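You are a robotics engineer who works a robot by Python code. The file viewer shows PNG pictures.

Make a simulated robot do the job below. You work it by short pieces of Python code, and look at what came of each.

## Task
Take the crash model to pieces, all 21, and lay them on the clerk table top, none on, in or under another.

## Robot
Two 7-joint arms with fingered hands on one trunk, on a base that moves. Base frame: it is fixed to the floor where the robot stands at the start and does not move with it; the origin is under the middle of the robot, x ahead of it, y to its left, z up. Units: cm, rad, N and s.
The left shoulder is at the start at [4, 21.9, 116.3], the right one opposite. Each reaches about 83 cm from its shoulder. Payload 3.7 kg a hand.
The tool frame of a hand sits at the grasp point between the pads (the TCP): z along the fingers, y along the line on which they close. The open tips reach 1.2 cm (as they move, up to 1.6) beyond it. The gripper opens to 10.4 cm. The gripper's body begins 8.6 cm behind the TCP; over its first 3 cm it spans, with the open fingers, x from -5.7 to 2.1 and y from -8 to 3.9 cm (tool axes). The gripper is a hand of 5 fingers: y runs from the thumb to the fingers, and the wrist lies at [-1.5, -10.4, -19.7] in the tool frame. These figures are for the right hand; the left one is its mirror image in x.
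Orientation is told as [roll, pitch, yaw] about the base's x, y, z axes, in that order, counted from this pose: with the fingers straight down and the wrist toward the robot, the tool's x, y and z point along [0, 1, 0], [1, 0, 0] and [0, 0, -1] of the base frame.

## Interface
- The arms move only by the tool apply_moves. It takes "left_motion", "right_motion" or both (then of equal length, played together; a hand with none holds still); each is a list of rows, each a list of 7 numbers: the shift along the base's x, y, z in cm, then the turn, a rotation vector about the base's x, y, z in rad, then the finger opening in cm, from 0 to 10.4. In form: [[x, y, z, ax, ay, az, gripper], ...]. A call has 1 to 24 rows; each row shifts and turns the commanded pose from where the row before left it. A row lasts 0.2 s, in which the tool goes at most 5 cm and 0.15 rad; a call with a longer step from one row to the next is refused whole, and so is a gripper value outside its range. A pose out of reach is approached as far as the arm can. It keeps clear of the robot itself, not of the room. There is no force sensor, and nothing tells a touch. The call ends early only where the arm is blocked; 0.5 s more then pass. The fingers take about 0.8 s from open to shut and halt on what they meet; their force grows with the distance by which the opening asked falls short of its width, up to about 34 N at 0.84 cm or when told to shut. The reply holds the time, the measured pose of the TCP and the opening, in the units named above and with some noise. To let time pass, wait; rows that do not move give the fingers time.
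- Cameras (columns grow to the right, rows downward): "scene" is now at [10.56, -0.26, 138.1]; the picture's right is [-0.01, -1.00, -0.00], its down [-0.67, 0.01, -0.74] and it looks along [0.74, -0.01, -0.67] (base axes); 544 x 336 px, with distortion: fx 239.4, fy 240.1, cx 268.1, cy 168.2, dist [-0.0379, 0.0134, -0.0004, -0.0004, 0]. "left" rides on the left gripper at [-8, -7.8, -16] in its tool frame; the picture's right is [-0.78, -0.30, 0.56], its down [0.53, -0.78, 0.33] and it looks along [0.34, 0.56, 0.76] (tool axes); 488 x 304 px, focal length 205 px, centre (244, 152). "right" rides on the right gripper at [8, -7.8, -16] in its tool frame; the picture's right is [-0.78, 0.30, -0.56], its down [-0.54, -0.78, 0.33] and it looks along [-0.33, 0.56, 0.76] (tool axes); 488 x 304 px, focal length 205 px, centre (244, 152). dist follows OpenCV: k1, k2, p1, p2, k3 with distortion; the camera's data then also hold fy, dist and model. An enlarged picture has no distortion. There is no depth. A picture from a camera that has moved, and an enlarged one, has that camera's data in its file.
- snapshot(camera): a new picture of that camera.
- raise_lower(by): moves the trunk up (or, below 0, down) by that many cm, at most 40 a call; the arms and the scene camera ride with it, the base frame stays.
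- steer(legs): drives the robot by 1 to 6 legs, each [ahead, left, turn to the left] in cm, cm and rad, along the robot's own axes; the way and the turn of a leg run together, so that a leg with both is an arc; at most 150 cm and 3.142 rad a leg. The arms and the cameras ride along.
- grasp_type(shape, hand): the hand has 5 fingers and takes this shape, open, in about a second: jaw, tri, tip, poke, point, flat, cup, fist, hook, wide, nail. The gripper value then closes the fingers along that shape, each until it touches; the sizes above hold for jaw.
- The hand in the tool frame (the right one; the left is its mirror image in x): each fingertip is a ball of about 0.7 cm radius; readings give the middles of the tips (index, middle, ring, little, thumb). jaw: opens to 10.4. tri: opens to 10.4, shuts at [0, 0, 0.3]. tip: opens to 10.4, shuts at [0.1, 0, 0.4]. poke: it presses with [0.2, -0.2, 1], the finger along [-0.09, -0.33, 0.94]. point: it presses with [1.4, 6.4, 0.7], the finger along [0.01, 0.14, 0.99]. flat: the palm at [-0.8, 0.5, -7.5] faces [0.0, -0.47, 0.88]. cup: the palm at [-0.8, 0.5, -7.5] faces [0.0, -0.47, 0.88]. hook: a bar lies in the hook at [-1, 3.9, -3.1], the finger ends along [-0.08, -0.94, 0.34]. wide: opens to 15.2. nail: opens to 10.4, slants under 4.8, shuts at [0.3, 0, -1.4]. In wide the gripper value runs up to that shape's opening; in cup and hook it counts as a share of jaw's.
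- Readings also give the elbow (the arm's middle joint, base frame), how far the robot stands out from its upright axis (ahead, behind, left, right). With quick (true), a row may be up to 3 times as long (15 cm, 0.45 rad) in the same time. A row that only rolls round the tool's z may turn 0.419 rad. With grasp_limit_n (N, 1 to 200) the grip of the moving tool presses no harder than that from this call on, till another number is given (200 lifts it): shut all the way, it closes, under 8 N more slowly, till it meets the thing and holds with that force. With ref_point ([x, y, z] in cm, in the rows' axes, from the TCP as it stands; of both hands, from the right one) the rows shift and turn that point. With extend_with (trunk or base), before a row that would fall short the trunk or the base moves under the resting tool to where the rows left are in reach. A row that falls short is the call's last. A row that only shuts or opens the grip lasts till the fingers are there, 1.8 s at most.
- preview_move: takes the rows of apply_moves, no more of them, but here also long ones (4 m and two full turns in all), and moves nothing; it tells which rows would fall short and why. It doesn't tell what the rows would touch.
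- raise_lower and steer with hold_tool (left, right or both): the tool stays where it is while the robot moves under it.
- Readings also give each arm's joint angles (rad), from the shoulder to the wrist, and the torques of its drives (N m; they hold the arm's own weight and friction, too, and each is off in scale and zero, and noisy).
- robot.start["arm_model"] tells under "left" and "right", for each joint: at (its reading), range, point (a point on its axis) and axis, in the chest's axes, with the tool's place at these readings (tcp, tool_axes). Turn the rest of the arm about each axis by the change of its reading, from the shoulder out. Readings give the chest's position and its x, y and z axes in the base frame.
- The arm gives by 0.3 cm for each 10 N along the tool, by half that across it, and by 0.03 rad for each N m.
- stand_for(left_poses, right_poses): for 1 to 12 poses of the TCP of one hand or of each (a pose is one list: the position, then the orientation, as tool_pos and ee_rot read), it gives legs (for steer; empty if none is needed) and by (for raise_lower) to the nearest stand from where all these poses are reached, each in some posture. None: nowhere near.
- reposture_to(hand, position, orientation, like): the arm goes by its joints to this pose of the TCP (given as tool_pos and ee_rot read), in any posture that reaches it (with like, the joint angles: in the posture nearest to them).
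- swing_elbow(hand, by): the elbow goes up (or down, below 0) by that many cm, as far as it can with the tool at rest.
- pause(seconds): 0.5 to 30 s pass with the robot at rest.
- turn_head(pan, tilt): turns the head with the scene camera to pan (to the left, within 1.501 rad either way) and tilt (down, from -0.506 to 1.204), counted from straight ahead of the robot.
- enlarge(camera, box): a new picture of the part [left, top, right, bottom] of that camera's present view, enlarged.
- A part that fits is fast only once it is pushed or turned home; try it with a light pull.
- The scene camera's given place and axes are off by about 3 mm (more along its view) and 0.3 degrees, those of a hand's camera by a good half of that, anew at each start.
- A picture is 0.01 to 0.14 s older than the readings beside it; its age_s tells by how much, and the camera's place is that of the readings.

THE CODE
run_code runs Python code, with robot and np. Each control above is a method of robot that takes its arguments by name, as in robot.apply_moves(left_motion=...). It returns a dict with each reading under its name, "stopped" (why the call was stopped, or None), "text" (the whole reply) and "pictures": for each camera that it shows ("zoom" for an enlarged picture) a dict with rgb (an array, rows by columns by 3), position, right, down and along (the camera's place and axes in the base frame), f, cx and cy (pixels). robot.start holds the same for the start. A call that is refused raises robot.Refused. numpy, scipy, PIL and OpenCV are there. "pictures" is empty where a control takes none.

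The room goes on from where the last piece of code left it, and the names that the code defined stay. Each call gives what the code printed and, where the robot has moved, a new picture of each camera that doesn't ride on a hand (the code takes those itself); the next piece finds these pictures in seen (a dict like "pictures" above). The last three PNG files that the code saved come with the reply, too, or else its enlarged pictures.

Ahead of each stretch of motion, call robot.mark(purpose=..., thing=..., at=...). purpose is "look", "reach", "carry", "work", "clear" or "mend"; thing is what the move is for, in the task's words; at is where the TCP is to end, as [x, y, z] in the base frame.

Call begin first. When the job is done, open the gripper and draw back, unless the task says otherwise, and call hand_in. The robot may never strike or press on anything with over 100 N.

Request:
begin()

```text
The code runs in /workdir/runs/start0.
time_s: 0.0
left_tool_pos: [45.22, 7.86, 117.41]
left_ee_rot: [0.001, 0.002, -0.002]
left_opening: 10.33
left_shape: jaw
left_fingertips: [[-0.58, 5.84, 0.33], [1.11, 5.89, 0.43], [2.75, 6.0, -0.02], [4.31, 5.7, -1.97], [0.01, -5.86, 0.14]]
left_joint angles: [1.85, 0.517, -1.176, 1.888, 1.325, -1.857, 1.272]
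left_joint torques: [13.59, 0.48, 5.01, -1.89, -0.59, 0.2, 0.17]
left_elbow: [31.17, 36.2, 125.04]
right_tool_pos: [35.62, -33.96, 111.61]
right_ee_rot: [0.002, 0.003, -0.001]
right_opening: 10.39
right_shape: jaw
right_fingertips: [[0.58, 5.76, 0.32], [-1.06, 5.92, 0.31], [-2.88, 5.86, -0.1], [-4.28, 5.65, -1.89], [0.0, -5.86, 0.12]]
right_joint angles: [0.834, 1.414, -0.126, 2.281, 1.496, -1.719, 0.73]
right_joint torques: [5.34, 6.39, 4.96, -1.23, -0.51, 0.56, -0.03]
right_elbow: [9.09, -53.14, 114.17]
trunk travel left (down, up): [-40.0, 7.1]
robot x, y, heading: [0.11, -0.02, -0.001]
stands out: [52.8, 34.4, 42.9, 60.6]
chest position: [0.24, -0.04, 116.3]
chest axes: [[1.0, 0.0, -0.0014], [0.0, 1.0, 0.0012], [0.0014, -0.0012, 1.0]]
head pan, tilt: [-0.01, 0.731]
at 0 s; pictures: scene
```

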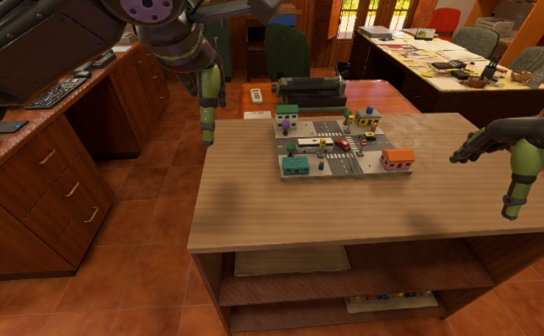

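```python
print(robot.start.keys())
print(robot.start['text'] if 'text' in robot.start else '')
r=robot.enlarge(camera='scene', box=[260,90,430,195])
p=r['pictures']['zoom']
print({k:v for k,v in p.items() if k!='rgb'}, p['rgb'].shape)
print({k:v for k,v in robot.start['pictures']['scene'].items() if k!='rgb'})
print(robot.start['arm_model'])
```

```text
dict_keys(['stopped', 'text', 'time_s', 'left_tool_pos', 'left_ee_rot', 'left_opening', 'left_shape', 'left_fingertips', 'left_joint angles', 'left_joint torques', 'left_elbow', 'right_tool_pos', 'right_ee_rot', 'right_opening', 'right_shape', 'right_fingertips', 'right_joint angles', 'right_joint torques', 'right_elbow', 'trunk travel left (down, up)', 'robot x, y, heading', 'stands out', 'chest position', 'chest axes', 'head pan, tilt', 'pictures', 'arm_model'])
time_s: 0.0
left_tool_pos: [45.22, 7.86, 117.41]
left_ee_rot: [0.001, 0.002, -0.002]
left_opening: 10.33
left_shape: jaw
left_fingertips: [[-0.58, 5.84, 0.33], [1.11, 5.89, 0.43], [2.75, 6.0, -0.02], [4.31, 5.7, -1.97], [0.01, -5.86, 0.14]]
left_joint angles: [1.85, 0.517, -1.176, 1.888, 1.325, -1.857, 1.272]
left_joint torques: [13.59, 0.48, 5.01, -1.89, -0.59, 0.2, 0.17]
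left_elbow: [31.17, 36.2, 125.04]
right_tool_pos: [35.62, -33.96, 111.61]
right_ee_rot: [0.002, 0.003, -0.001]
right_opening: 10.39
right_shape: jaw
right_fingertips: [[0.58, 5.76, 0.32], [-1.06, 5.92, 0.31], [-2.88, 5.86, -0.1], [-4.28, 5.65, -1.89], [0.0, -5.86, 0.12]]
right_joint angles: [0.834, 1.414, -0.126, 2.281, 1.496, -1.719, 0.73]
right_joint torques: [5.34, 6.39, 4.96, -1.23, -0.51, 0.56, -0.03]
right_elbow: [9.09, -53.14, 114.17]
trunk travel left (down, up): [-40.0, 7.1]
robot x, y, heading: [0.11, -0.02, -0.001]
stands out: [52.8, 34.4, 42.9, 60.6]
chest position: [0.24, -0.04, 116.3]
chest axes: [[1.0, 0.0, -0.0014], [0.0, 1.0, 0.0012], [0.0014, -0.0012, 1.0]]
head pan, tilt: [-0.01, 0.731]
{'position': array([ 10.56,  -0.26, 138.1 ]), 'right': array([-0.0098, -1.    , -0.0012]), 'down': array([-0.6684,  0.0075, -0.7438]), 'along': array([ 0.7437, -0.0065, -0.6684]), 'f': 748.0, 'cx': 26.9, 'cy': 247.7, 'age_s': 0.033} (333, 544, 3)
{'position': array([ 10.56,  -0.26, 138.1 ]), 'right': array([-0.0098, -1.    , -0.0012]), 'down': array([-0.6684,  0.0075, -0.7438]), 'along': array([ 0.7437, -0.0065, -0.6684]), 'f': 239.4, 'cx': 268.1, 'cy': 168.2, 'fy': 240.1, 'dist': array([-0.0379,  0.0134, -0.0004, -0.0004,  0.    ]), 'model': 'radial', 'age_s': 0.033}
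{'left': {'at': [1.84987, 0.51732, -1.176, 1.88862, 1.32418, -1.85686, 1.272], 'range': [[-1.15192, 2.96706], [-0.40143, 2.56563], [-2.56563, 2.56563], [0.03491, 2.51327], [-2.86234, 2.86234], [-2.00713, 2.00713], [-3.00197, 3.00197]], 'point': [[3.84, 15.21, 0.05], [3.84, 22.06, 0.04], [11.78, 26.77, 2.32], [30.99, 36.15, 8.64], [33.3, 28.01, 13.13], [34.39, 9.76, 21.03], [37.7, 9.75, 16.64]], 'axis': [[0.0, -1.0, 0.0012], [-0.2768, 0.0012, 0.9609], [-0.8352, -0.4949, -0.2399], [0.4383, -0.3353, -0.834], [-0.0546, 0.9162, -0.3971], [-0.7631, -0.2947, -0.5752], [-0.6024, 0.002, 0.7982]], 'slides': [False, False, False, False, False, False, False], 'tcp': [44.84, 8.22, 1.32], 'tool_axes': [[0.001, 1.0, -0.0018], [1.0, -0.001, 0.0008], [0.0008, -0.0018, -1.0]]}, 'right': {'at': [0.83514, 1.41441, -0.12654, 2.2808, 1.4954, -1.71967, 0.72867], 'range': [[-1.15192, 2.96706], [-0.40143, 2.56563], [-2.56563, 2.56563], [0.03491, 2.51327], [-2.86234, 2.86234], [-2.00713, 2.00713], [-3.00197, 3.00197]], 'point': [[3.84, -14.92, 0.08], [3.84, -21.77, 0.09], [4.94, -31.17, -0.89], [9.02, -53.07, -1.87], [14.86, -48.36, 4.09], [24.79, -35.23, 15.29], [28.11, -35.24, 10.9]], 'axis': [[0.0, -1.0, 0.0012], [-0.67, -0.0009, -0.7423], [0.1156, -0.9879, -0.1031], [-0.6429, -0.1536, 0.7504], [0.4989, 0.6595, 0.5624], [0.5312, -0.7454, 0.4028], [0.6032, -0.0012, -0.7976]], 'slides': [False, False, False, False, False, False, False], 'tcp': [35.27, -33.76, -4.42], 'tool_axes': [[-0.0001, 1.0, -0.0015], [1.0, 0.0001, 0.0018], [0.0018, -0.0015, -1.0]]}}
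at 0 s; pictures: 002_zoom.png
```

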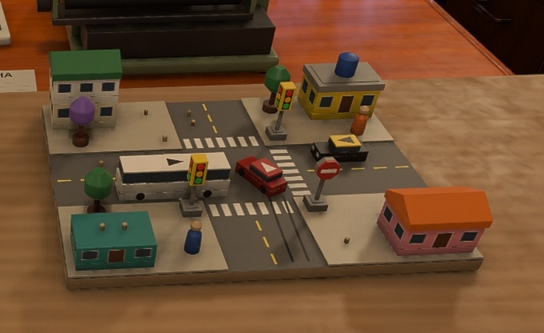

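```python
from PIL import Image
Z={}
for n,b in dict(a=[268,98,348,148],b=[330,98,410,148],c=[272,133,352,183],d=[338,133,418,183]).items():
    r=robot.enlarge(camera='scene', box=b)
    Z[n]=r['pictures']['zoom']
    print(Z[n]['rgb'].shape)
ims=[Z[k]['rgb'] for k in 'abcd']
h=min(i.shape[0] for i in ims);w=min(i.shape[1] for i in ims)
ims=[i[:h,:w] for i in ims]
m=np.vstack([np.hstack(ims[:2]),np.hstack(ims[2:])])
Image.fromarray(m).resize((int(2*w*1.5),int(2*h*1.5)),Image.LANCZOS).save('m.png')
```

```text
(333, 544, 3)
(333, 544, 3)
(333, 544, 3)
(333, 544, 3)
at 0 s; pictures: m.png
```

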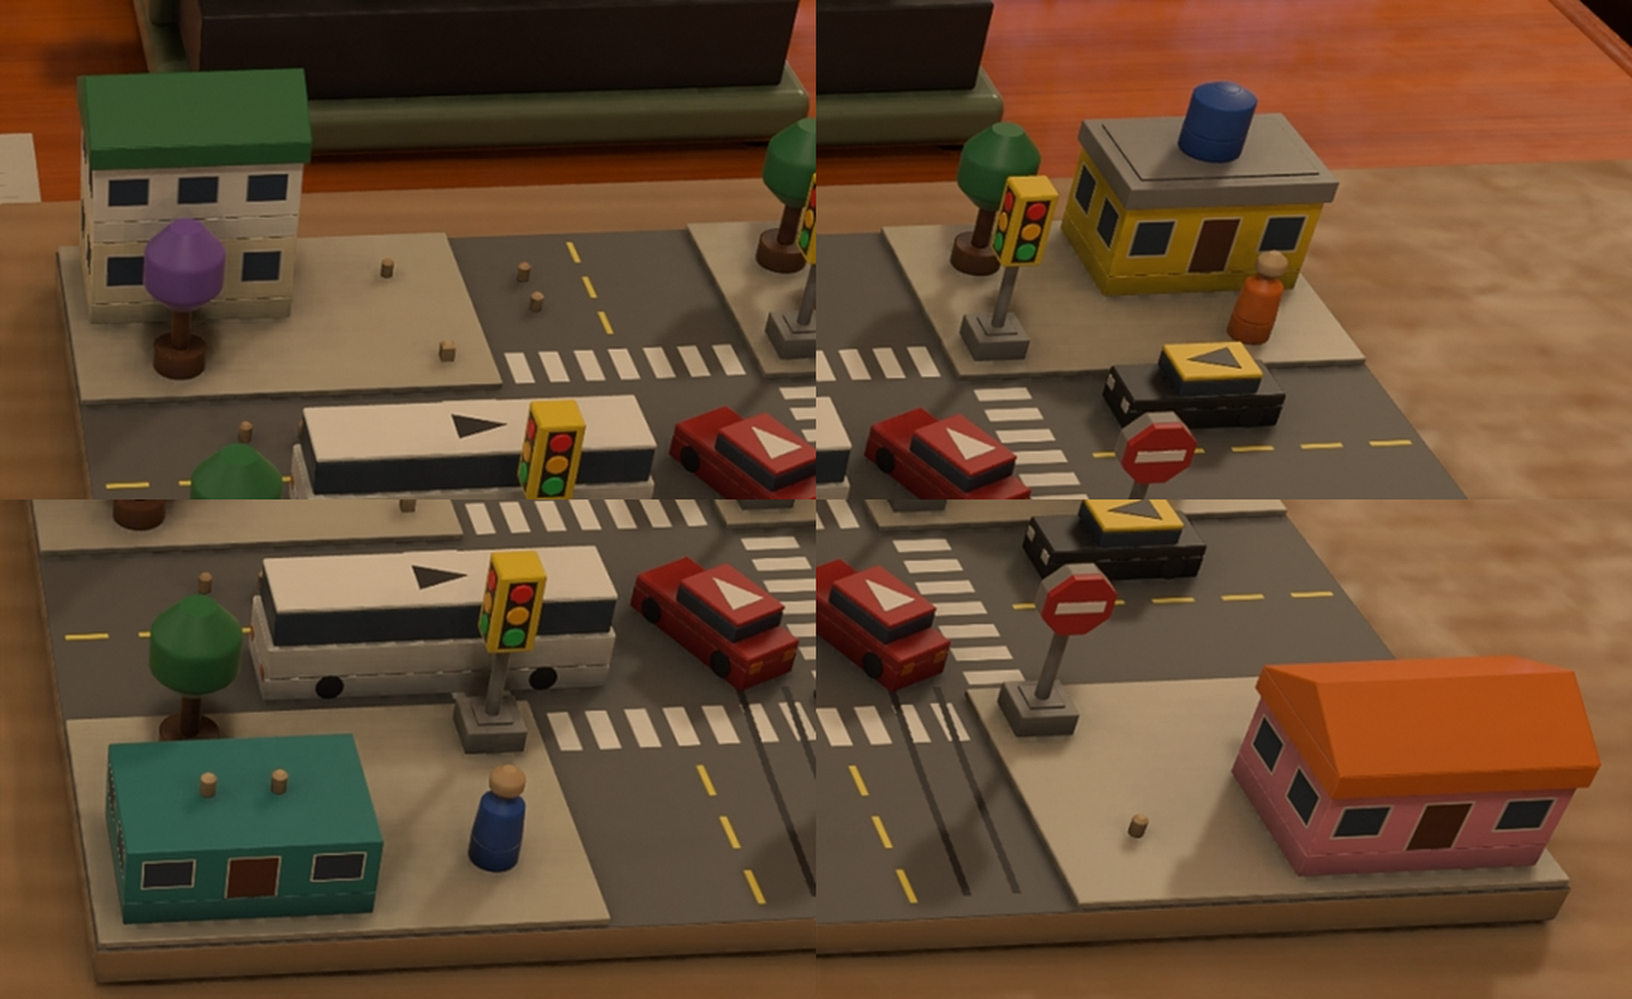

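```python
for n,b in dict(a=[220,60,380,160],b=[180,100,544,336],c=[220,230,460,336]).items():
    r=robot.enlarge(camera='scene', box=b)
    Image.fromarray(r['pictures']['zoom']['rgb']).resize((1088,int(r['pictures']['zoom']['rgb'].shape[0]*1088/r['pictures']['zoom']['rgb'].shape[1])),Image.LANCZOS).save(f's_{n}.png')
```

```text
at 0 s; pictures: s_a.png, s_b.png, s_c.png
```

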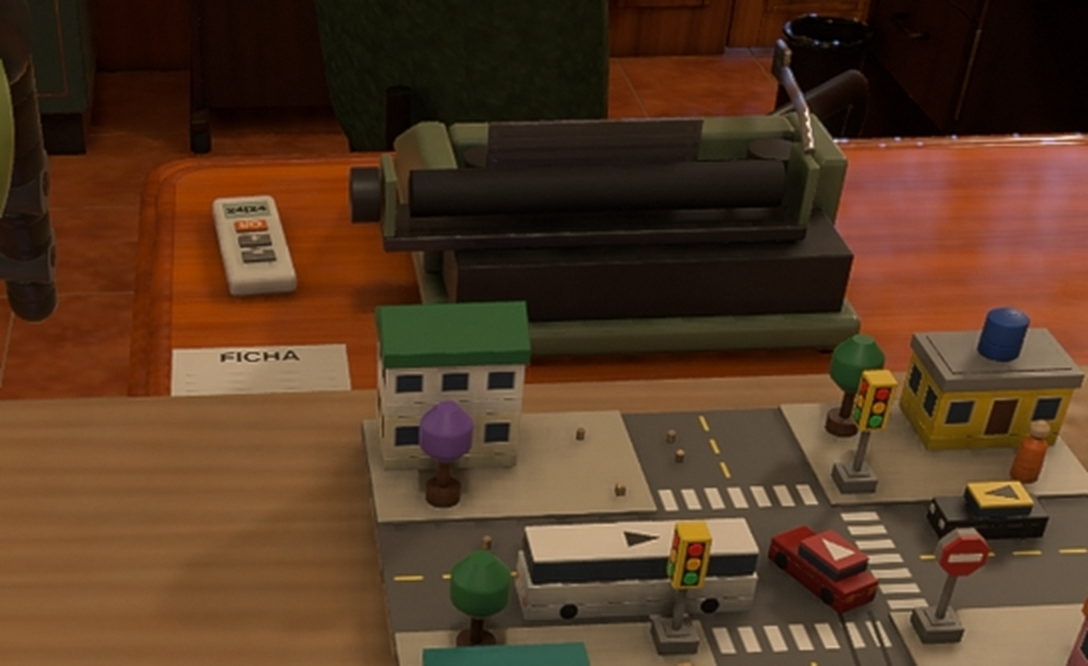

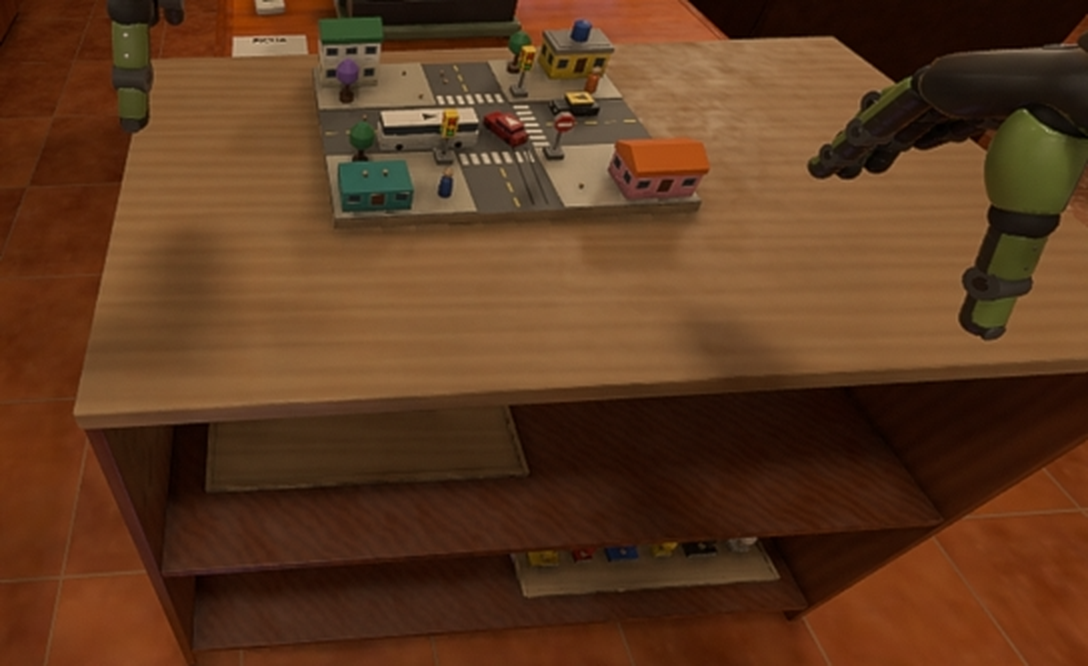

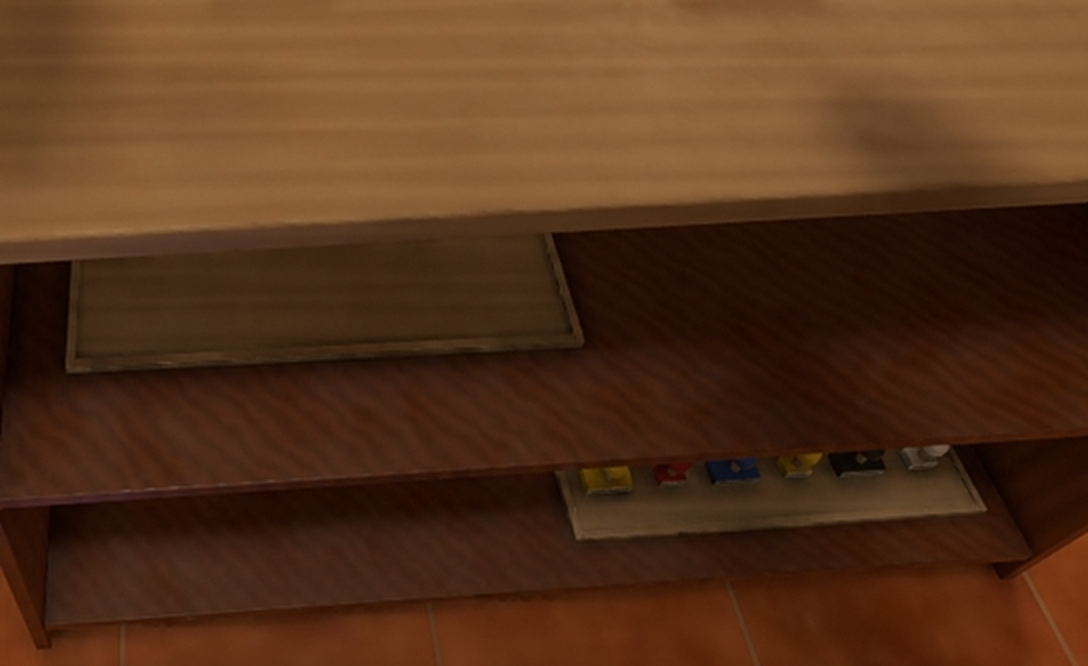

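```python
S={}
for c in ['left','right','scene']:
    r=robot.snapshot(camera=c); S[c]=r['pictures'][c]
    print(c,{k:v for k,v in S[c].items() if k!='rgb'})
    im=Image.fromarray(S[c]['rgb']); im.resize((im.width*2,im.height*2),Image.LANCZOS).save(f'{c}.png')
```

```text
left {'position': array([ 3.7660e+01, -2.0000e-02,  1.3338e+02]), 'right': array([-0.298 , -0.7757, -0.5564]), 'down': array([-0.7767,  0.5359, -0.331 ]), 'along': array([ 0.5549,  0.3335, -0.7622]), 'f': 205.1, 'cx': 244.0, 'cy': 152.0, 'age_s': 0.022}
right {'position': array([ 27.83, -25.96, 127.59]), 'right': array([ 0.2957, -0.7771,  0.5556]), 'down': array([-0.7782, -0.5333, -0.3316]), 'along': array([ 0.554 , -0.3343, -0.7624]), 'f': 205.1, 'cx': 244.0, 'cy': 152.0, 'age_s': 0.025}
scene {'position': array([ 10.56,  -0.26, 138.1 ]), 'right': array([-0.0098, -1.    , -0.0012]), 'down': array([-0.6684,  0.0075, -0.7438]), 'along': array([ 0.7437, -0.0065, -0.6684]), 'f': 239.4, 'cx': 268.1, 'cy': 168.2, 'fy': 240.1, 'dist': array([-0.0379,  0.0134, -0.0004, -0.0004,  0.    ]), 'model': 'radial', 'age_s': 0.033}
at 0 s; pictures: left.png, right.png, scene.png
```

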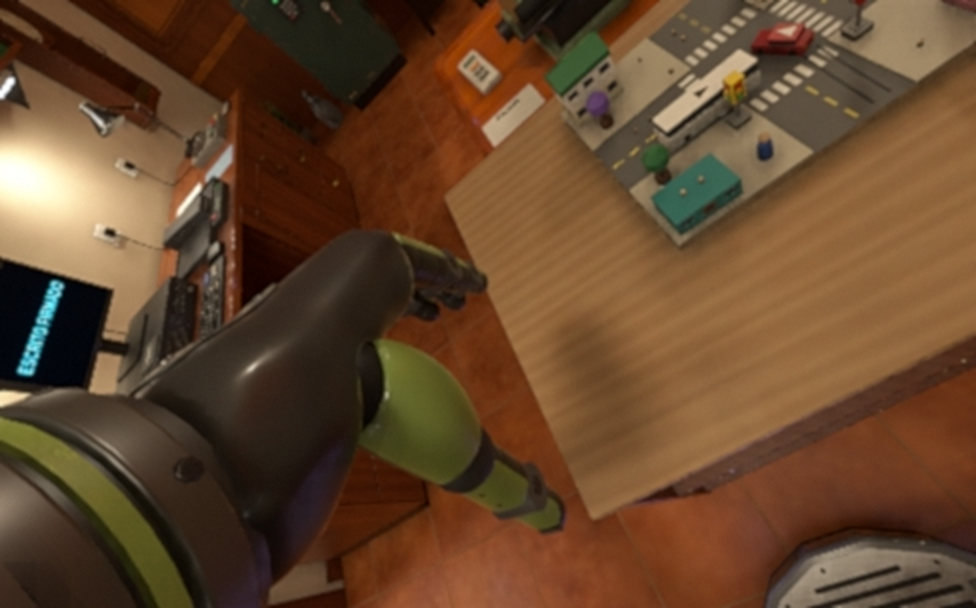

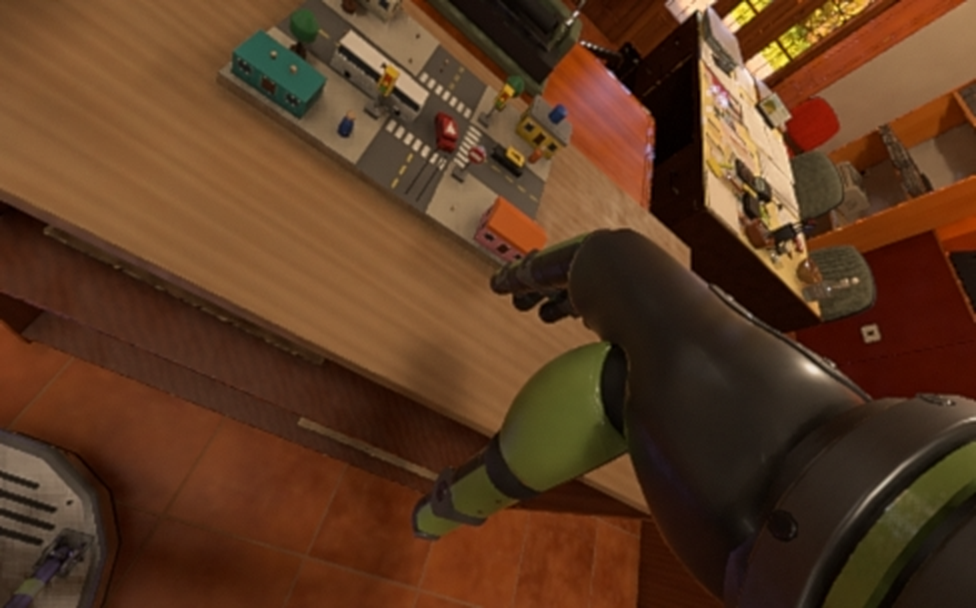

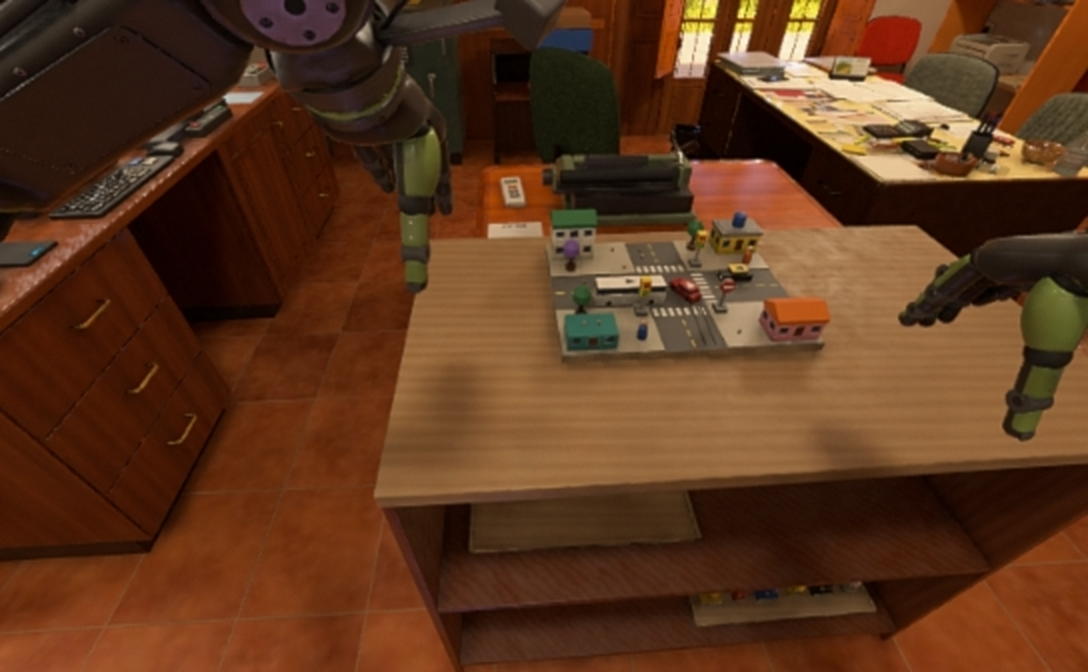

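```python
import cv2
from PIL import ImageDraw
def ray(p,u,v):
    if 'dist' in p and p.get('dist') is not None:
        K=np.array([[p['f'],0,p['cx']],[0,p.get('fy',p['f']),p['cy']],[0,0,1]])
        x,y=cv2.undistortPoints(np.array([[[u,v]]],float),K,np.array(p['dist'],float))[0,0]
    else:
        x,y=(u-p['cx'])/p['f'],(v-p['cy'])/p.get('fy',p['f'])
    d=np.array(p['along'])+x*np.array(p['right'])+y*np.array(p['down'])
    return np.array(p['position'],float),d/np.linalg.norm(d)
def onz(p,u,v,z):
    o,d=ray(p,u,v); return o+d*(z-o[2])/d[2]
def proj(p,X):
    X=np.atleast_2d(np.array(X,float))-p['position']
    x=X@p['right']/(X@p['along']); y=X@p['down']/(X@p['along'])
    if p.get('dist') is not None:
        k1,k2,p1,p2,k3=p['dist']; r2=x*x+y*y; s=1+k1*r2+k2*r2*r2+k3*r2**3
        x,y=x*s+2*p1*x*y+p2*(r2+2*x*x), y*s+p1*(r2+2*y*y)+2*p2*x*y
    return np.stack([p['cx']+p['f']*x,p['cy']+p.get('fy',p['f'])*y],1)
def tri(obs):
    A=np.zeros((3,3));b=np.zeros(3);R=[]
    for p,u,v in obs:
        o,d=ray(p,u,v);M=np.eye(3)-np.outer(d,d);A+=M;b+=M@o;R.append((o,M))
    X=np.linalg.solve(A,b)
    return X,[round(float(np.linalg.norm(M@(X-o))),2) for o,M in R]
def up(p,s):
    q=dict(p); h,w=p['rgb'].shape[:2]
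    q['rgb']=np.array(Image.fromarray(p['rgb']).resize((int(w*s),int(h*s)),Image.BICUBIC))
    q['f']=p['f']*s; q['cx']=p['cx']*s; q['cy']=p['cy']*s
    if 'fy' in p: q['fy']=p['fy']*s
    return q
def zoom(cam,box,name=None,s=2):
    p=up(robot.enlarge(camera=cam,box=[int(b) for b in box])['pictures']['zoom'],s)
    if name: Image.fromarray(p['rgb']).save(name)
    return p
zl=zoom('left',[265,0,425,125],'zl.png',2.5)
zr=zoom('right',[105,0,295,140],'zr.png',2.5)
zs=zoom('scene',[262,95,422,190],'zs.png',2.5)
for z in (zl,zr,zs): print(z['rgb'].shape,z['f'],z['cx'],z['cy'])
```

```text
(760, 1220, 3) 1247.0 -4.0 924.25
(760, 1220, 3) 1113.25 848.75 825.25
(832, 1360, 3) 2001.5 51.25 633.5
at 0 s; pictures: zl.png, zr.png, zs.png
```

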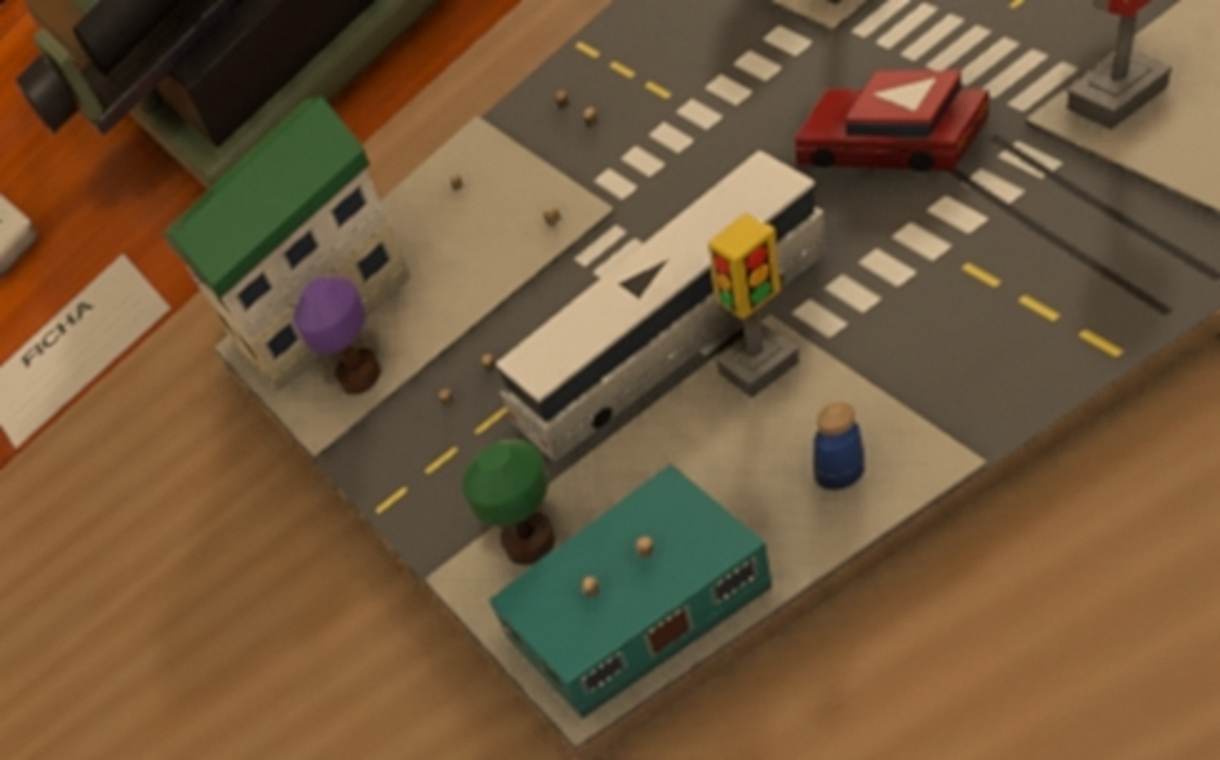

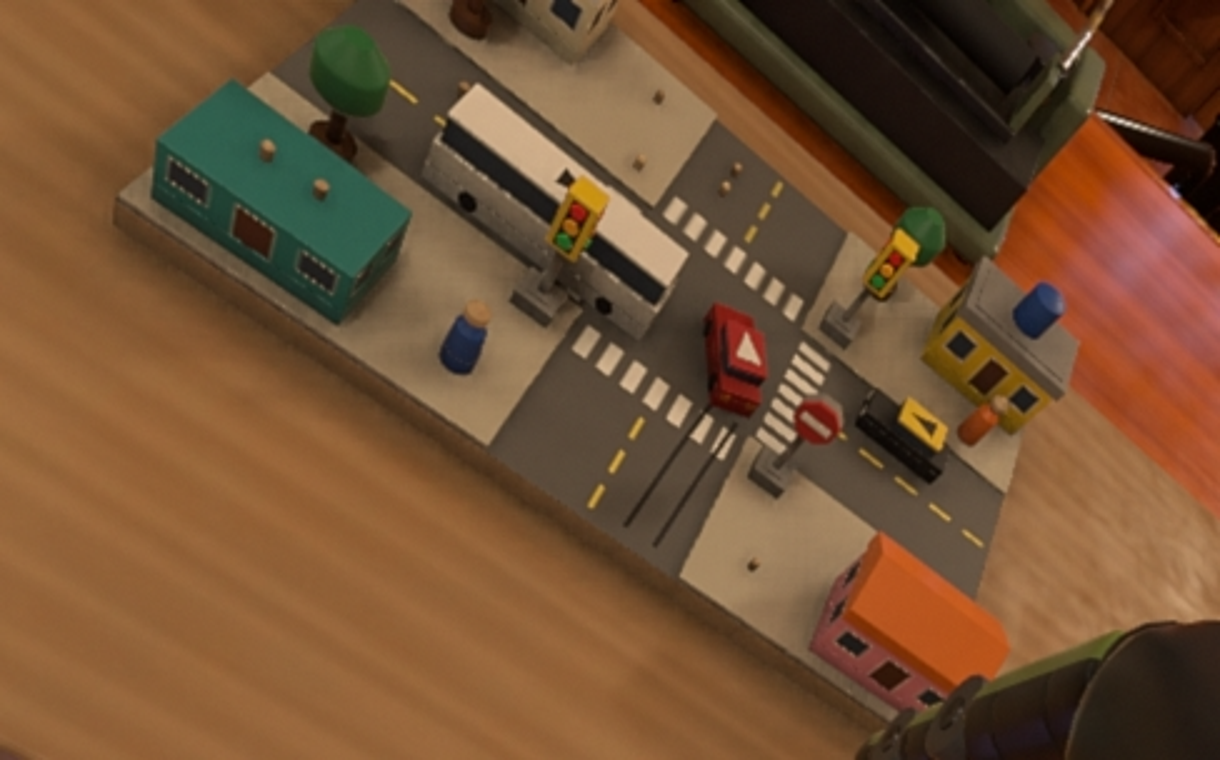

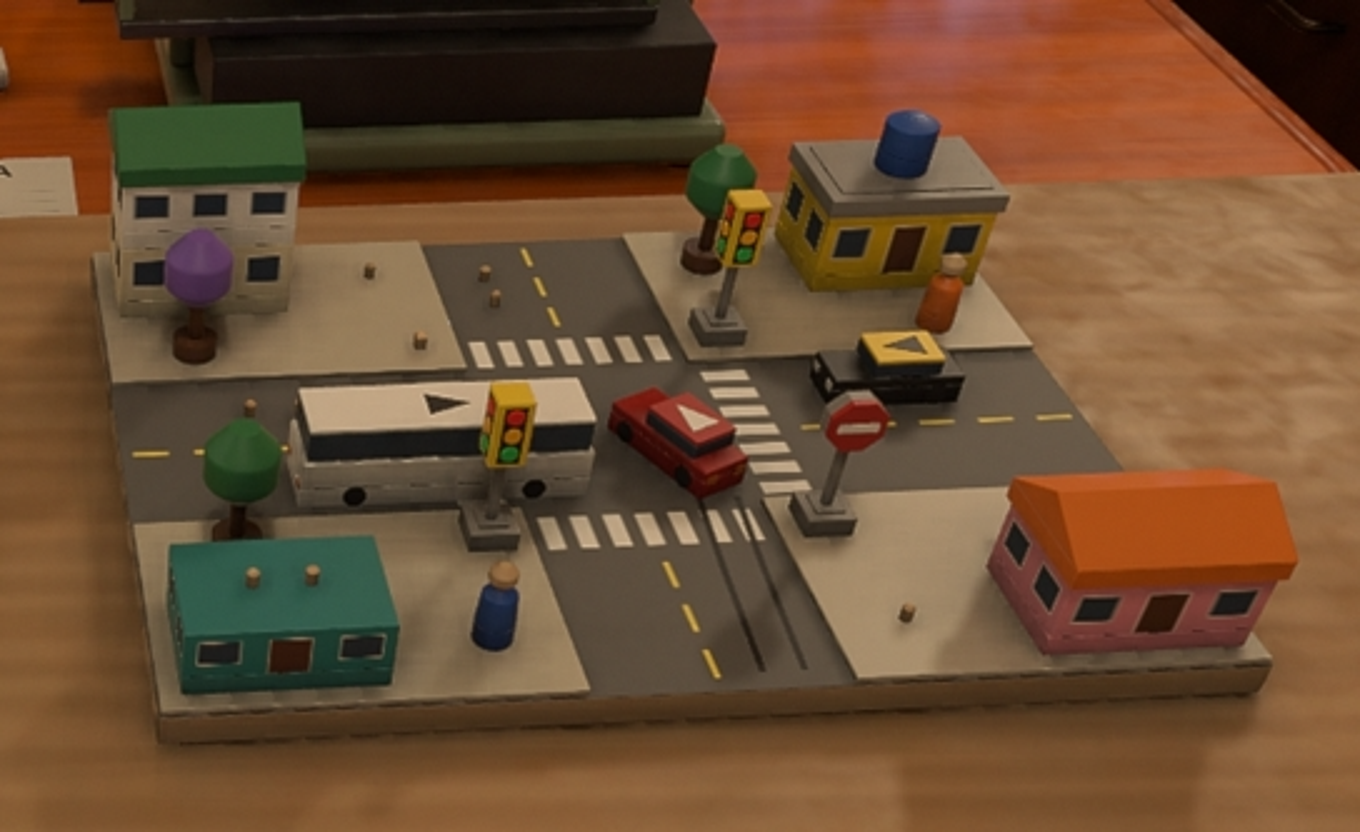

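```python
pts={
'corner_NL':[(zs,160,712),(zl,578,744),(zr,117,196)],
'kerbL':[(zs,588,689),(zl,985,461),(zr,488,443)],
'dash1':[(zs,711,663),(zl,1101,343),(zr,596,496)],
'dash2':[(zs,690,617),(zl,1039,308),(zr,617,461)],
'dash3':[(zs,671,574),(zl,981,275),(zr,636,428)],
'dashf1':[(zs,553,316),(zl,657,90),(zr,751,233)],
'dashf3':[(zs,527,257),(zl,587,49),(zr,777,189)],
'tealFR':[(zs,398,624),(zl,765,546),(zr,352,281)],
'tealFL':[(zs,178,633),(zl,575,681),(zr,157,139)],
'tealBL':[(zs,170,545),(zl,492,602),(zr,233,80)],
'tealBR':[(zs,373,536),(zl,671,465),(zr,411,213)],
'bluehead':[(zs,504,575),(zl,836,419),(zr,477,312)],
'TLtop':[(zs,513,390),(zl,743,236),(zr,589,192)],
'redtri':[(zs,697,417),(zl,910,96),(zr,749,351)],
'busFL':[(zs,305,431),(zl,537,401),(zr,446,115)],
'busBL':[(zs,299,388),(zl,499,364),(zr,477,85)],
'busFR':[(zs,595,423),(zl,814,182),(zr,667,286)],
'tank':[(zs,912,122),(zr,1047,296)],
'stop':[(zs,858,428),(zr,817,423)],
'greenroofFR':[(zs,304,161),(zl,366,154)],
'kerbR':[(zs,857,676),(zr,681,575)],
'cornerBL':[(zs,93,255),(zl,217,347)],
}
for k,o in pts.items():
    X,e=tri(o); print(k,X.round(2),e)
```

```text
corner_NL [63.03 -4.95 86.63] [0.38, 0.16, 0.29]
kerbL [ 64.03 -20.83  86.62] [0.37, 0.09, 0.29]
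dash1 [ 65.63 -25.84  86.36] [0.39, 0.08, 0.33]
dash2 [ 68.27 -25.71  86.34] [0.41, 0.1, 0.31]
dash3 [ 70.87 -25.58  86.32] [0.4, 0.1, 0.31]
dashf1 [ 89.69 -24.66  86.18] [0.45, 0.19, 0.27]
dashf3 [ 94.99 -24.43  86.15] [0.44, 0.18, 0.27]
tealFR [ 64.29 -13.46  89.53] [0.49, 0.13, 0.37]
tealFL [63.71 -5.72 89.81] [0.58, 0.32, 0.3]
tealBL [68.88 -5.48 89.66] [0.41, 0.19, 0.24]
tealBR [ 69.38 -13.19  89.62] [0.39, 0.11, 0.29]
bluehead [ 66.83 -17.68  89.82] [0.36, 0.1, 0.26]
TLtop [ 72.79 -18.54  93.83] [0.48, 0.19, 0.31]
redtri [ 78.09 -27.96  88.65] [0.5, 0.23, 0.31]
busFL [ 75.59 -11.34  89.93] [0.52, 0.19, 0.34]
busBL [ 78.36 -11.32  90.11] [0.48, 0.2, 0.29]
busFR [ 76.16 -23.07  89.96] [0.37, 0.12, 0.25]
tank [ 94.99 -41.    93.25] [0.39, 0.39]
stop [ 73.88 -32.54  91.31] [0.31, 0.31]
greenroofFR [ 84.49 -11.3   97.61] [0.01, 0.01]
kerbR [ 64.8  -31.08  86.43] [0.36, 0.36]
cornerBL [92.04 -3.13 88.69] [0.18, 0.18]
at 0 s; pictures: none, as the robot has not moved
```

```python
sc=up(S['scene'],2); L=up(S['left'],2); R_=up(S['right'],2)
print('table NL',tri([(sc,374,497),(L,592,518)]))
for n,(u,v) in dict(NL=(374,497),FL=(428,240),FR=(915,226),Nmid=(1088,452),Rmid=(985,285)).items():
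    print(n,onz(sc,u,v,85).round(1))
print('board bottom', onz(zs,160,742,85),onz(zs,1264,690,85), onz(zs,1270,659,86.5), onz(zs,1031,346,86.5), onz(zs,93,255,86.5))
print('floor', onz(sc,893,638,0), onz(sc,462,668,0), onz(sc,150,550,0), onz(sc,232,405,0), onz(sc,0,558,0))
print('base in left cam',[onz(L,u,v,25).round(1) for u,v in [(770,590),(810,550),(870,532),(970,545)]])
m=robot.start['arm_model']['right']
P=np.array(m['point']);print(np.linalg.norm(P[3]-P[1]),np.linalg.norm(P[5]-P[3]),np.linalg.norm(np.array(m['tcp'])-P[5]))
for pose in ([95,-41,92,0,0,0],[95,-41,92,0,-0.5,0],[90,-8,92,0,0,0],[78,-28,88,0,0,0],[66,-42,90,0,0,0]):
    print(pose, robot.stand_for(right_poses=[pose])['text'])
```

```text
table NL (array([41.05916791, 19.24742371, 84.27292219]), [0.24, 0.24])
NL [40.7 19.2 85. ]
FL [100.8  22.1  85. ]
FR [106.3 -87.8  85. ]
Nmid [ 45.7 -74.3  85. ]
Rmid [ 83.4 -87.7  85. ]
board bottom [63.52124574 -4.78704944 85.        ] [ 65.87365167 -47.3650179   85.        ] [ 66.008277   -47.04798217  86.5       ] [ 87.19757246 -45.88797273  86.5       ] [95.6101449  -3.07360783 86.5       ]
floor [ 47.22465313 -92.42653445   0.        ] [42.55177005 17.84904439  0.        ] [ 71.94731958 112.54873969   0.        ] [126.86531804 113.44444446   0.        ] [ 69.84607161 154.9445918    0.        ]
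base in left cam [array([22.6, 13.7, 25. ]), array([26.4,  3.5, 25. ]), array([26.2, -6.8, 25. ]), array([ 20.7, -17.7,  25. ])]
31.78622343091422 29.35002725722755 22.371307516548963
[95, -41, 92, 0, 0, 0] legs: [[15.0, -30.0, 0.0], [0.0, 0.0, 1.047]]
by: 0.0
[95, -41, 92, 0, -0.5, 0] legs: [[15.0, -22.5, 0.0], [0.0, 0.0, 0.524]]
by: 0.0
[90, -8, 92, 0, 0, 0] legs: [[15.0, -22.5, 0.0], [0.0, 0.0, 1.047]]
by: 0.0
[78, -28, 88, 0, 0, 0] legs: [[7.5, 0.0, 0.0], [0.0, 0.0, 0.524]]
by: 0.0
[66, -42, 90, 0, 0, 0] legs: [[7.5, -7.5, 0.0]]
by: 0.0
at 0 s; pictures: scene
```

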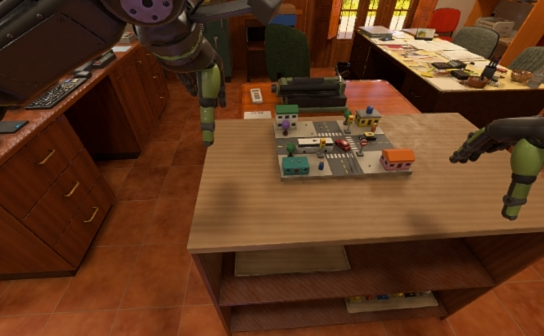

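```python
bl=zoom('left',[360,224,488,304],'bl.png',2)
br=zoom('right',[0,195,175,304],'br.png',2)
```

```text
at 0 s; pictures: bl.png, br.png
```

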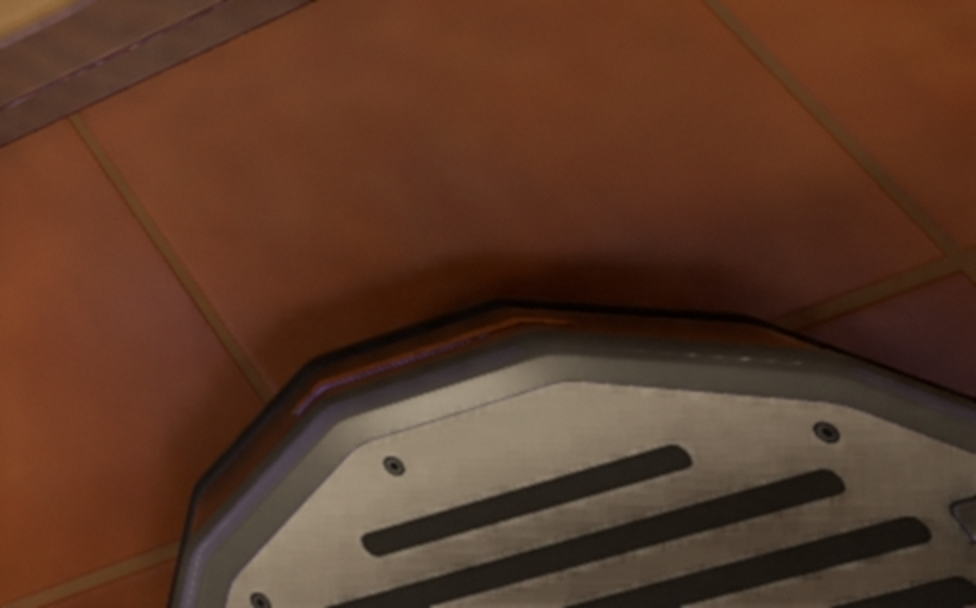

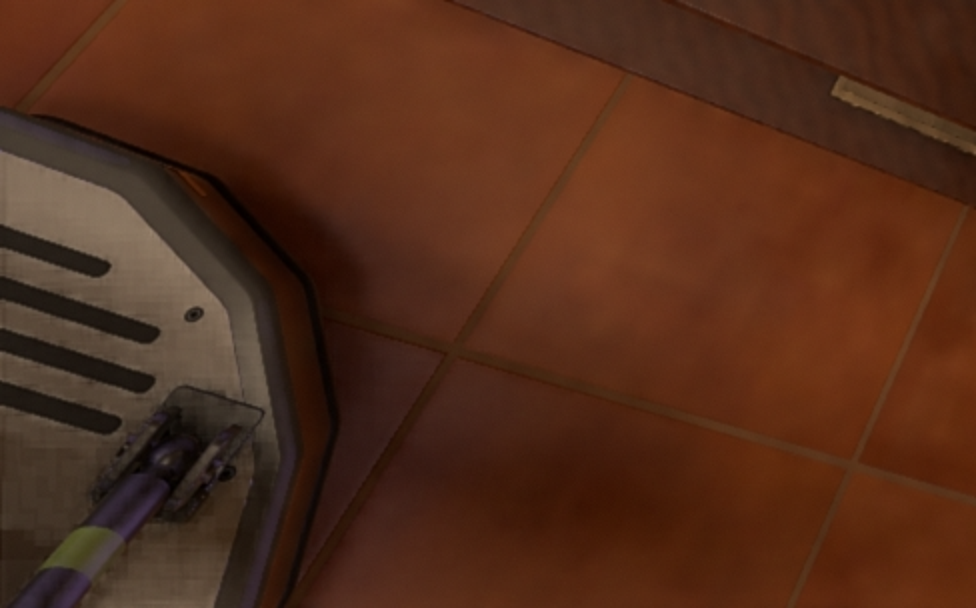

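```python
print('screw',tri([(bl,826,432),(br,194,314)]))
print('slot',tri([(bl,682,457),(br,100,267)]))
print('corner',tri([(bl,750,315),(br,305,275)]))
print('corner',tri([(bl,500,300),(br,210,172)]))
print('tile',tri([(bl,958,262),(br,452,351)]))
for z in (15,20,25):
    print(z,[onz(bl,u,v,z).round(1)[:2].tolist() for u,v in [(193,492),(312,360),(500,300),(750,315)]],[onz(br,u,v,z).round(1)[:2].tolist() for u,v in [(210,172),(305,275),(340,420),(295,590)]])
print('shelf bottom front', onz(br,630,72,6), onz(br,970,203,6))
```

```text
screw (array([ 19.51304085, -12.20875573,  24.53922205]), [0.3, 0.3])
slot (array([20.23035147, -6.83685307, 25.38656656]), [0.25, 0.25])
corner (array([ 22.46674837, -14.37390781,  11.16530261]), [0.31, 0.31])
corner (array([26.15218908, -5.19945536, 10.03728107]), [0.27, 0.27])
tile (array([ 20.47659314, -25.36844324,  -0.57347327]), [0.39, 0.39])
15 [[23.1, 13.6], [27.0, 4.5], [26.9, -5.1], [23.2, -14.0]] [[26.0, -6.0], [22.4, -14.7], [15.5, -22.0], [6.6, -25.7]]
20 [[23.7, 13.1], [27.4, 4.3], [27.3, -4.9], [23.8, -13.4]] [[26.1, -6.9], [22.6, -15.2], [16.0, -22.1], [7.6, -25.8]]
25 [[24.3, 12.5], [27.9, 4.1], [27.8, -4.6], [24.4, -12.8]] [[26.1, -7.8], [22.8, -15.7], [16.6, -22.3], [8.5, -25.8]]
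shelf bottom front [ 43.22613131 -24.26575107   6.        ] [ 44.89977132 -56.93086256   6.        ]
at 0 s; pictures: none, as the robot has not moved
```

```python
from scipy.spatial.transform import Rotation as Rot
from scipy.optimize import least_squares
R0=np.array([[0,1,0],[1,0,0],[0,0,-1.]]).T
def Rtool(rpy): return Rot.from_euler('xyz',rpy).as_matrix()@R0
def fk(side,q):
    m=robot.start['arm_model'][side]
    T=np.eye(4); pts=[]
    for i in range(7):
        a=np.array(m['axis'][i]);a=a/np.linalg.norm(a);p=np.array(m['point'][i])
        pts.append(T[:3,:3]@p+T[:3,3])
        Ri=Rot.from_rotvec(a*(q[i]-m['at'][i])).as_matrix()
        Ti=np.eye(4);Ti[:3,:3]=Ri;Ti[:3,3]=p-Ri@p
        T=T@Ti
    return T[:3,:3]@np.array(m['tcp'])+T[:3,3], T[:3,:3]@np.array(m['tool_axes']).T, np.array(pts)
def ik(side,stand,pos,rpy,q0=None):
    m=robot.start['arm_model'][side]; rg=np.array(m['range'])
    Rb=Rot.from_euler('z',stand[2]).as_matrix(); c=np.array([stand[0],stand[1],stand[3]])
    pt=Rb.T@(np.array(pos)-c); Rt=Rb.T@Rtool(rpy)
    q0=np.array(m['at']) if q0 is None else q0
    def f(q):
        p,Rr,_=fk(side,q); return np.r_[p-pt,20*Rot.from_matrix(Rr@Rt.T).as_rotvec(),0.02*(q-q0)]
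    s=least_squares(f,np.clip(q0,rg[:,0]+.03,rg[:,1]-.03),bounds=(rg[:,0]+.02,rg[:,1]-.02))
    return s.x,np.linalg.norm(s.fun[:6]),Rb@fk(side,s.x)[2][3]+c
tests={'yellow':([94.3,-40.7,88],.05),'tall':([92,-9,88],.05),'talltop':([92,-9,102],.05),'ptree':([86.5,-7.3,91],1.2),'ftree':([93.5,-31.5,91],.05),'teal':([66.5,-9.5,88],.05),'blue':([66.8,-17.7,88],.05),'pink':([69,-42.5,88],.05),'car':([78,-28,87.5],-0.9),
'R1':([85,-56,87],-.3),'R2':([72,-70,87],-.4),'R3':([55,-60,87],-.4),'L1':([86,5,87],.3),'L2':([72,14,87],.4),'L3':([55,8,87],.4),'F':([55,-20,87],.05)}
for stand in ([13.8,-8,.6,116.3],[13.8,-6,.7,116.3]):
    print(stand)
    for k,(p,y) in tests.items():
        q,e,el=ik('right',stand,p,[0,0,y]); print('  ',k,round(e,2),q.round(2),el.round(0))
```

```text
[13.8, -8, 0.6, 116.3]
   yellow 0.0 [ 0.78  1.13 -0.41  0.72  1.09 -0.96 -0.07] [ 55. -41. 108.]
   tall 0.0 [ 0.99  0.73 -0.71  1.06  0.59 -1.21  0.69] [ 58. -29. 104.]
   talltop 0.0 [ 1.26  0.75 -0.72  1.1   0.65 -1.47  0.61] [ 60. -28. 111.]
   ptree 0.0 [ 0.98  0.78 -0.5   1.    1.28 -1.31 -0.7 ] [ 58. -30. 105.]
   ftree 0.0 [ 0.79  1.12 -0.46  1.03  0.93 -1.09  0.28] [ 55. -40. 107.]
   teal 0.0 [ 0.48  1.   -0.61  2.22  0.49 -1.7   1.32] [ 52. -40. 101.]
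   blue 0.0 [ 0.2   1.42 -0.47  2.29  0.64 -1.35  1.44] [ 49. -48. 111.]
   pink 0.0 [ 0.94  2.08 -1.56  1.98  1.02 -0.43  0.93] [ 36. -54. 124.]
   car 0.0 [ 0.46  1.17 -0.48  1.75  0.59 -1.8   1.75] [ 52. -43. 105.]
   R1 0.0 [ 0.38  1.65 -0.94  1.    1.73 -0.53  0.35] [ 48. -50. 118.]
   R2 0.0 [ 1.52  1.98 -1.95  1.02  1.82 -0.58 -0.01] [ 37. -55. 116.]
   R3 0.0 [ 1.33  2.55 -1.94  1.93  1.13 -0.46  0.7 ] [ 20. -54. 122.]
   L1 0.0 [ 1.03  0.53 -0.81  1.11  0.55 -1.22  0.68] [ 58. -22. 103.]
   L2 0.0 [ 0.95  0.42 -0.92  1.48  0.43 -1.46  0.95] [ 56. -19. 100.]
   L3 0.0 [ 0.75  0.5  -1.02  2.15  0.3  -1.86  1.28] [ 54. -24.  96.]
   F 4.22 [ 1.81  1.6  -2.29  2.49  0.64 -1.29  1.64] [ 48. -49. 115.]
[13.8, -6, 0.7, 116.3]
   yellow 0.0 [ 0.46  1.29 -0.24  0.73  1.3  -0.9  -0.11] [ 55. -40. 109.]
   tall 0.0 [ 0.83  0.94 -0.59  1.21  0.65 -1.22  0.72] [ 59. -29. 104.]
   talltop 0.0 [ 1.13  0.96 -0.61  1.24  0.7  -1.5   0.62] [ 61. -28. 110.]
   ptree 0.0 [ 0.79  0.97 -0.37  1.13  1.36 -1.31 -0.68] [ 58. -31. 105.]
   ftree 0.0 [ 0.46  1.34 -0.32  1.08  1.14 -0.98  0.3 ] [ 55. -40. 110.]
   teal 0.0 [ 0.21  1.28 -0.43  2.32  0.58 -1.55  1.47] [ 53. -41. 107.]
   blue 0.0 [ 0.5   1.77 -0.99  2.36  0.62 -1.08  1.69] [ 50. -45. 121.]
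   pink 0.0 [ 1.12  2.24 -1.75  1.93  1.19 -0.39  0.67] [ 35. -51. 124.]
   car 0.0 [ 0.31  1.54 -0.6   1.82  0.86 -1.54  1.97] [ 53. -43. 115.]
   R1 0.0 [ 0.72  1.74 -1.48  0.92  2.14 -0.45  0.07] [ 49. -46. 119.]
   R2 0.0 [ 1.97  2.14 -1.85  0.85  1.49 -0.84 -0.2 ] [ 38. -50. 110.]
   R3 0.0 [ 1.07  2.55 -2.07  1.81  1.4  -0.12  0.59] [ 26. -49. 128.]
   L1 0.0 [ 0.9   0.74 -0.71  1.3   0.58 -1.26  0.72] [ 59. -23. 102.]
   L2 0.0 [ 0.85  0.61 -0.83  1.66  0.45 -1.5   0.99] [ 58. -19. 100.]
   L3 0.0 [ 0.64  0.65 -0.93  2.29  0.31 -1.89  1.32] [ 55. -23.  96.]
   F 5.18 [ 2.52  2.55 -2.48  2.49  0.62 -1.61  0.71] [ 33. -43.  95.]
at 0 s; pictures: none, as the robot has not moved
```

```python
th=0.6; D=np.array([13.6,-9.8])
V=np.array([[np.sin(th)/th,-(1-np.cos(th))/th],[(1-np.cos(th))/th,np.sin(th)/th]])
a,l=np.linalg.solve(V,D); print(a,l)
robot.mark(purpose='reach',thing='crash model',at=[62,-18,112])
r=robot.steer(legs=[[float(a),float(l),th]])
print(r['text'])
r=robot.turn_head(pan=-0.95,tilt=0.75)
print(r['text'])
```

```text
10.249530826564577 -13.584220742671532
time_s: 2.2
left_tool_pos: [45.73, 22.64, 117.49]
left_ee_rot: [-0.001, 0.001, 0.61]
left_opening: 10.33
left_shape: jaw
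left_fingertips: [[-0.58, 5.84, 0.33], [1.11, 5.89, 0.43], [2.75, 6.0, -0.02], [4.31, 5.7, -1.97], [0.01, -5.86, 0.14]]
left_joint angles: [1.85, 0.518, -1.176, 1.888, 1.325, -1.859, 1.272]
left_joint torques: [13.42, -0.13, 4.55, -2.43, -0.65, 0.35, 0.09]
left_elbow: [18.17, 37.45, 124.95]
right_tool_pos: [61.97, -17.19, 111.6]
right_ee_rot: [0.002, -0.001, 0.609]
right_opening: 10.39
right_shape: jaw
right_fingertips: [[0.58, 5.76, 0.32], [-1.06, 5.92, 0.31], [-2.88, 5.86, -0.1], [-4.28, 5.65, -1.89], [0.0, -5.86, 0.12]]
right_joint angles: [0.834, 1.415, -0.126, 2.281, 1.497, -1.719, 0.73]
right_joint torques: [4.74, 6.71, 4.9, -1.61, -0.59, 0.65, -0.06]
right_elbow: [51.21, -48.31, 114.42]
trunk travel left (down, up): [-40.0, 7.1]
robot x, y, heading: [13.28, -9.88, 0.607]
stands out: [52.7, 34.4, 43.0, 60.5]
chest position: [13.51, -9.66, 116.28]
chest axes: [[0.8192, 0.5735, -0.0005], [-0.5735, 0.8192, 0.0006], [0.0008, -0.0002, 1.0]]
head pan, tilt: [-0.01, 0.731]
time_s: 3.9
left_tool_pos: [45.92, 22.78, 117.45]
left_ee_rot: [0.002, 0.003, 0.61]
left_opening: 10.33
left_shape: jaw
left_fingertips: [[-0.58, 5.84, 0.33], [1.11, 5.89, 0.43], [2.75, 6.0, -0.02], [4.31, 5.7, -1.97], [0.01, -5.86, 0.14]]
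left_joint angles: [1.85, 0.517, -1.176, 1.887, 1.325, -1.857, 1.271]
left_joint torques: [13.77, 0.91, 4.84, -1.8, -0.59, 0.19, 0.15]
left_elbow: [18.4, 37.87, 124.91]
right_tool_pos: [62.09, -17.05, 111.61]
right_ee_rot: [0.002, 0.001, 0.609]
right_opening: 10.39
right_shape: jaw
right_fingertips: [[0.58, 5.76, 0.32], [-1.06, 5.92, 0.31], [-2.88, 5.86, -0.1], [-4.28, 5.65, -1.89], [0.0, -5.86, 0.12]]
right_joint angles: [0.834, 1.415, -0.126, 2.279, 1.496, -1.719, 0.728]
right_joint torques: [5.04, 6.5, 4.93, -1.22, -0.45, 0.55, -0.02]
right_elbow: [51.21, -48.31, 114.42]
trunk travel left (down, up): [-40.0, 7.1]
robot x, y, heading: [13.29, -9.88, 0.607]
stands out: [52.8, 34.4, 42.9, 60.6]
chest position: [13.63, -9.77, 116.25]
chest axes: [[0.8193, 0.5734, -0.0014], [-0.5734, 0.8193, 0.0013], [0.0019, -0.0002, 1.0]]
head pan, tilt: [-0.949, 0.75]
at 4 s; pictures: scene
```

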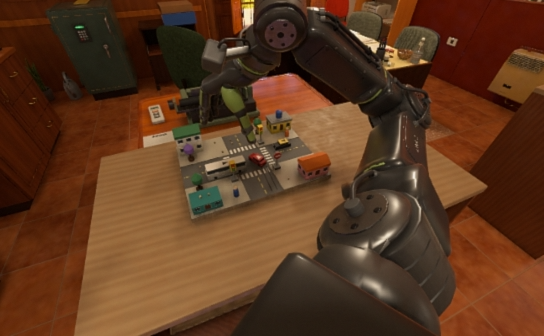

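```python
zs2=zoom('scene',[168,105,338,222],'zs2.png',2.8)
pr=robot.snapshot(camera='right')['pictures']['right']; Image.fromarray(up(pr,2.5)['rgb']).save('r.png'); pr2=pr
print({k:v for k,v in pr.items() if k!='rgb'})
```

```text
{'position': array([ 51.2 , -15.17, 127.46]), 'right': array([ 0.6895, -0.4653,  0.5551]), 'down': array([-0.3298, -0.884 , -0.3314]), 'along': array([ 0.6448,  0.0453, -0.763 ]), 'f': 205.1, 'cx': 244.0, 'cy': 152.0, 'age_s': 0.056}
at 4 s; pictures: zs2.png, r.png
```

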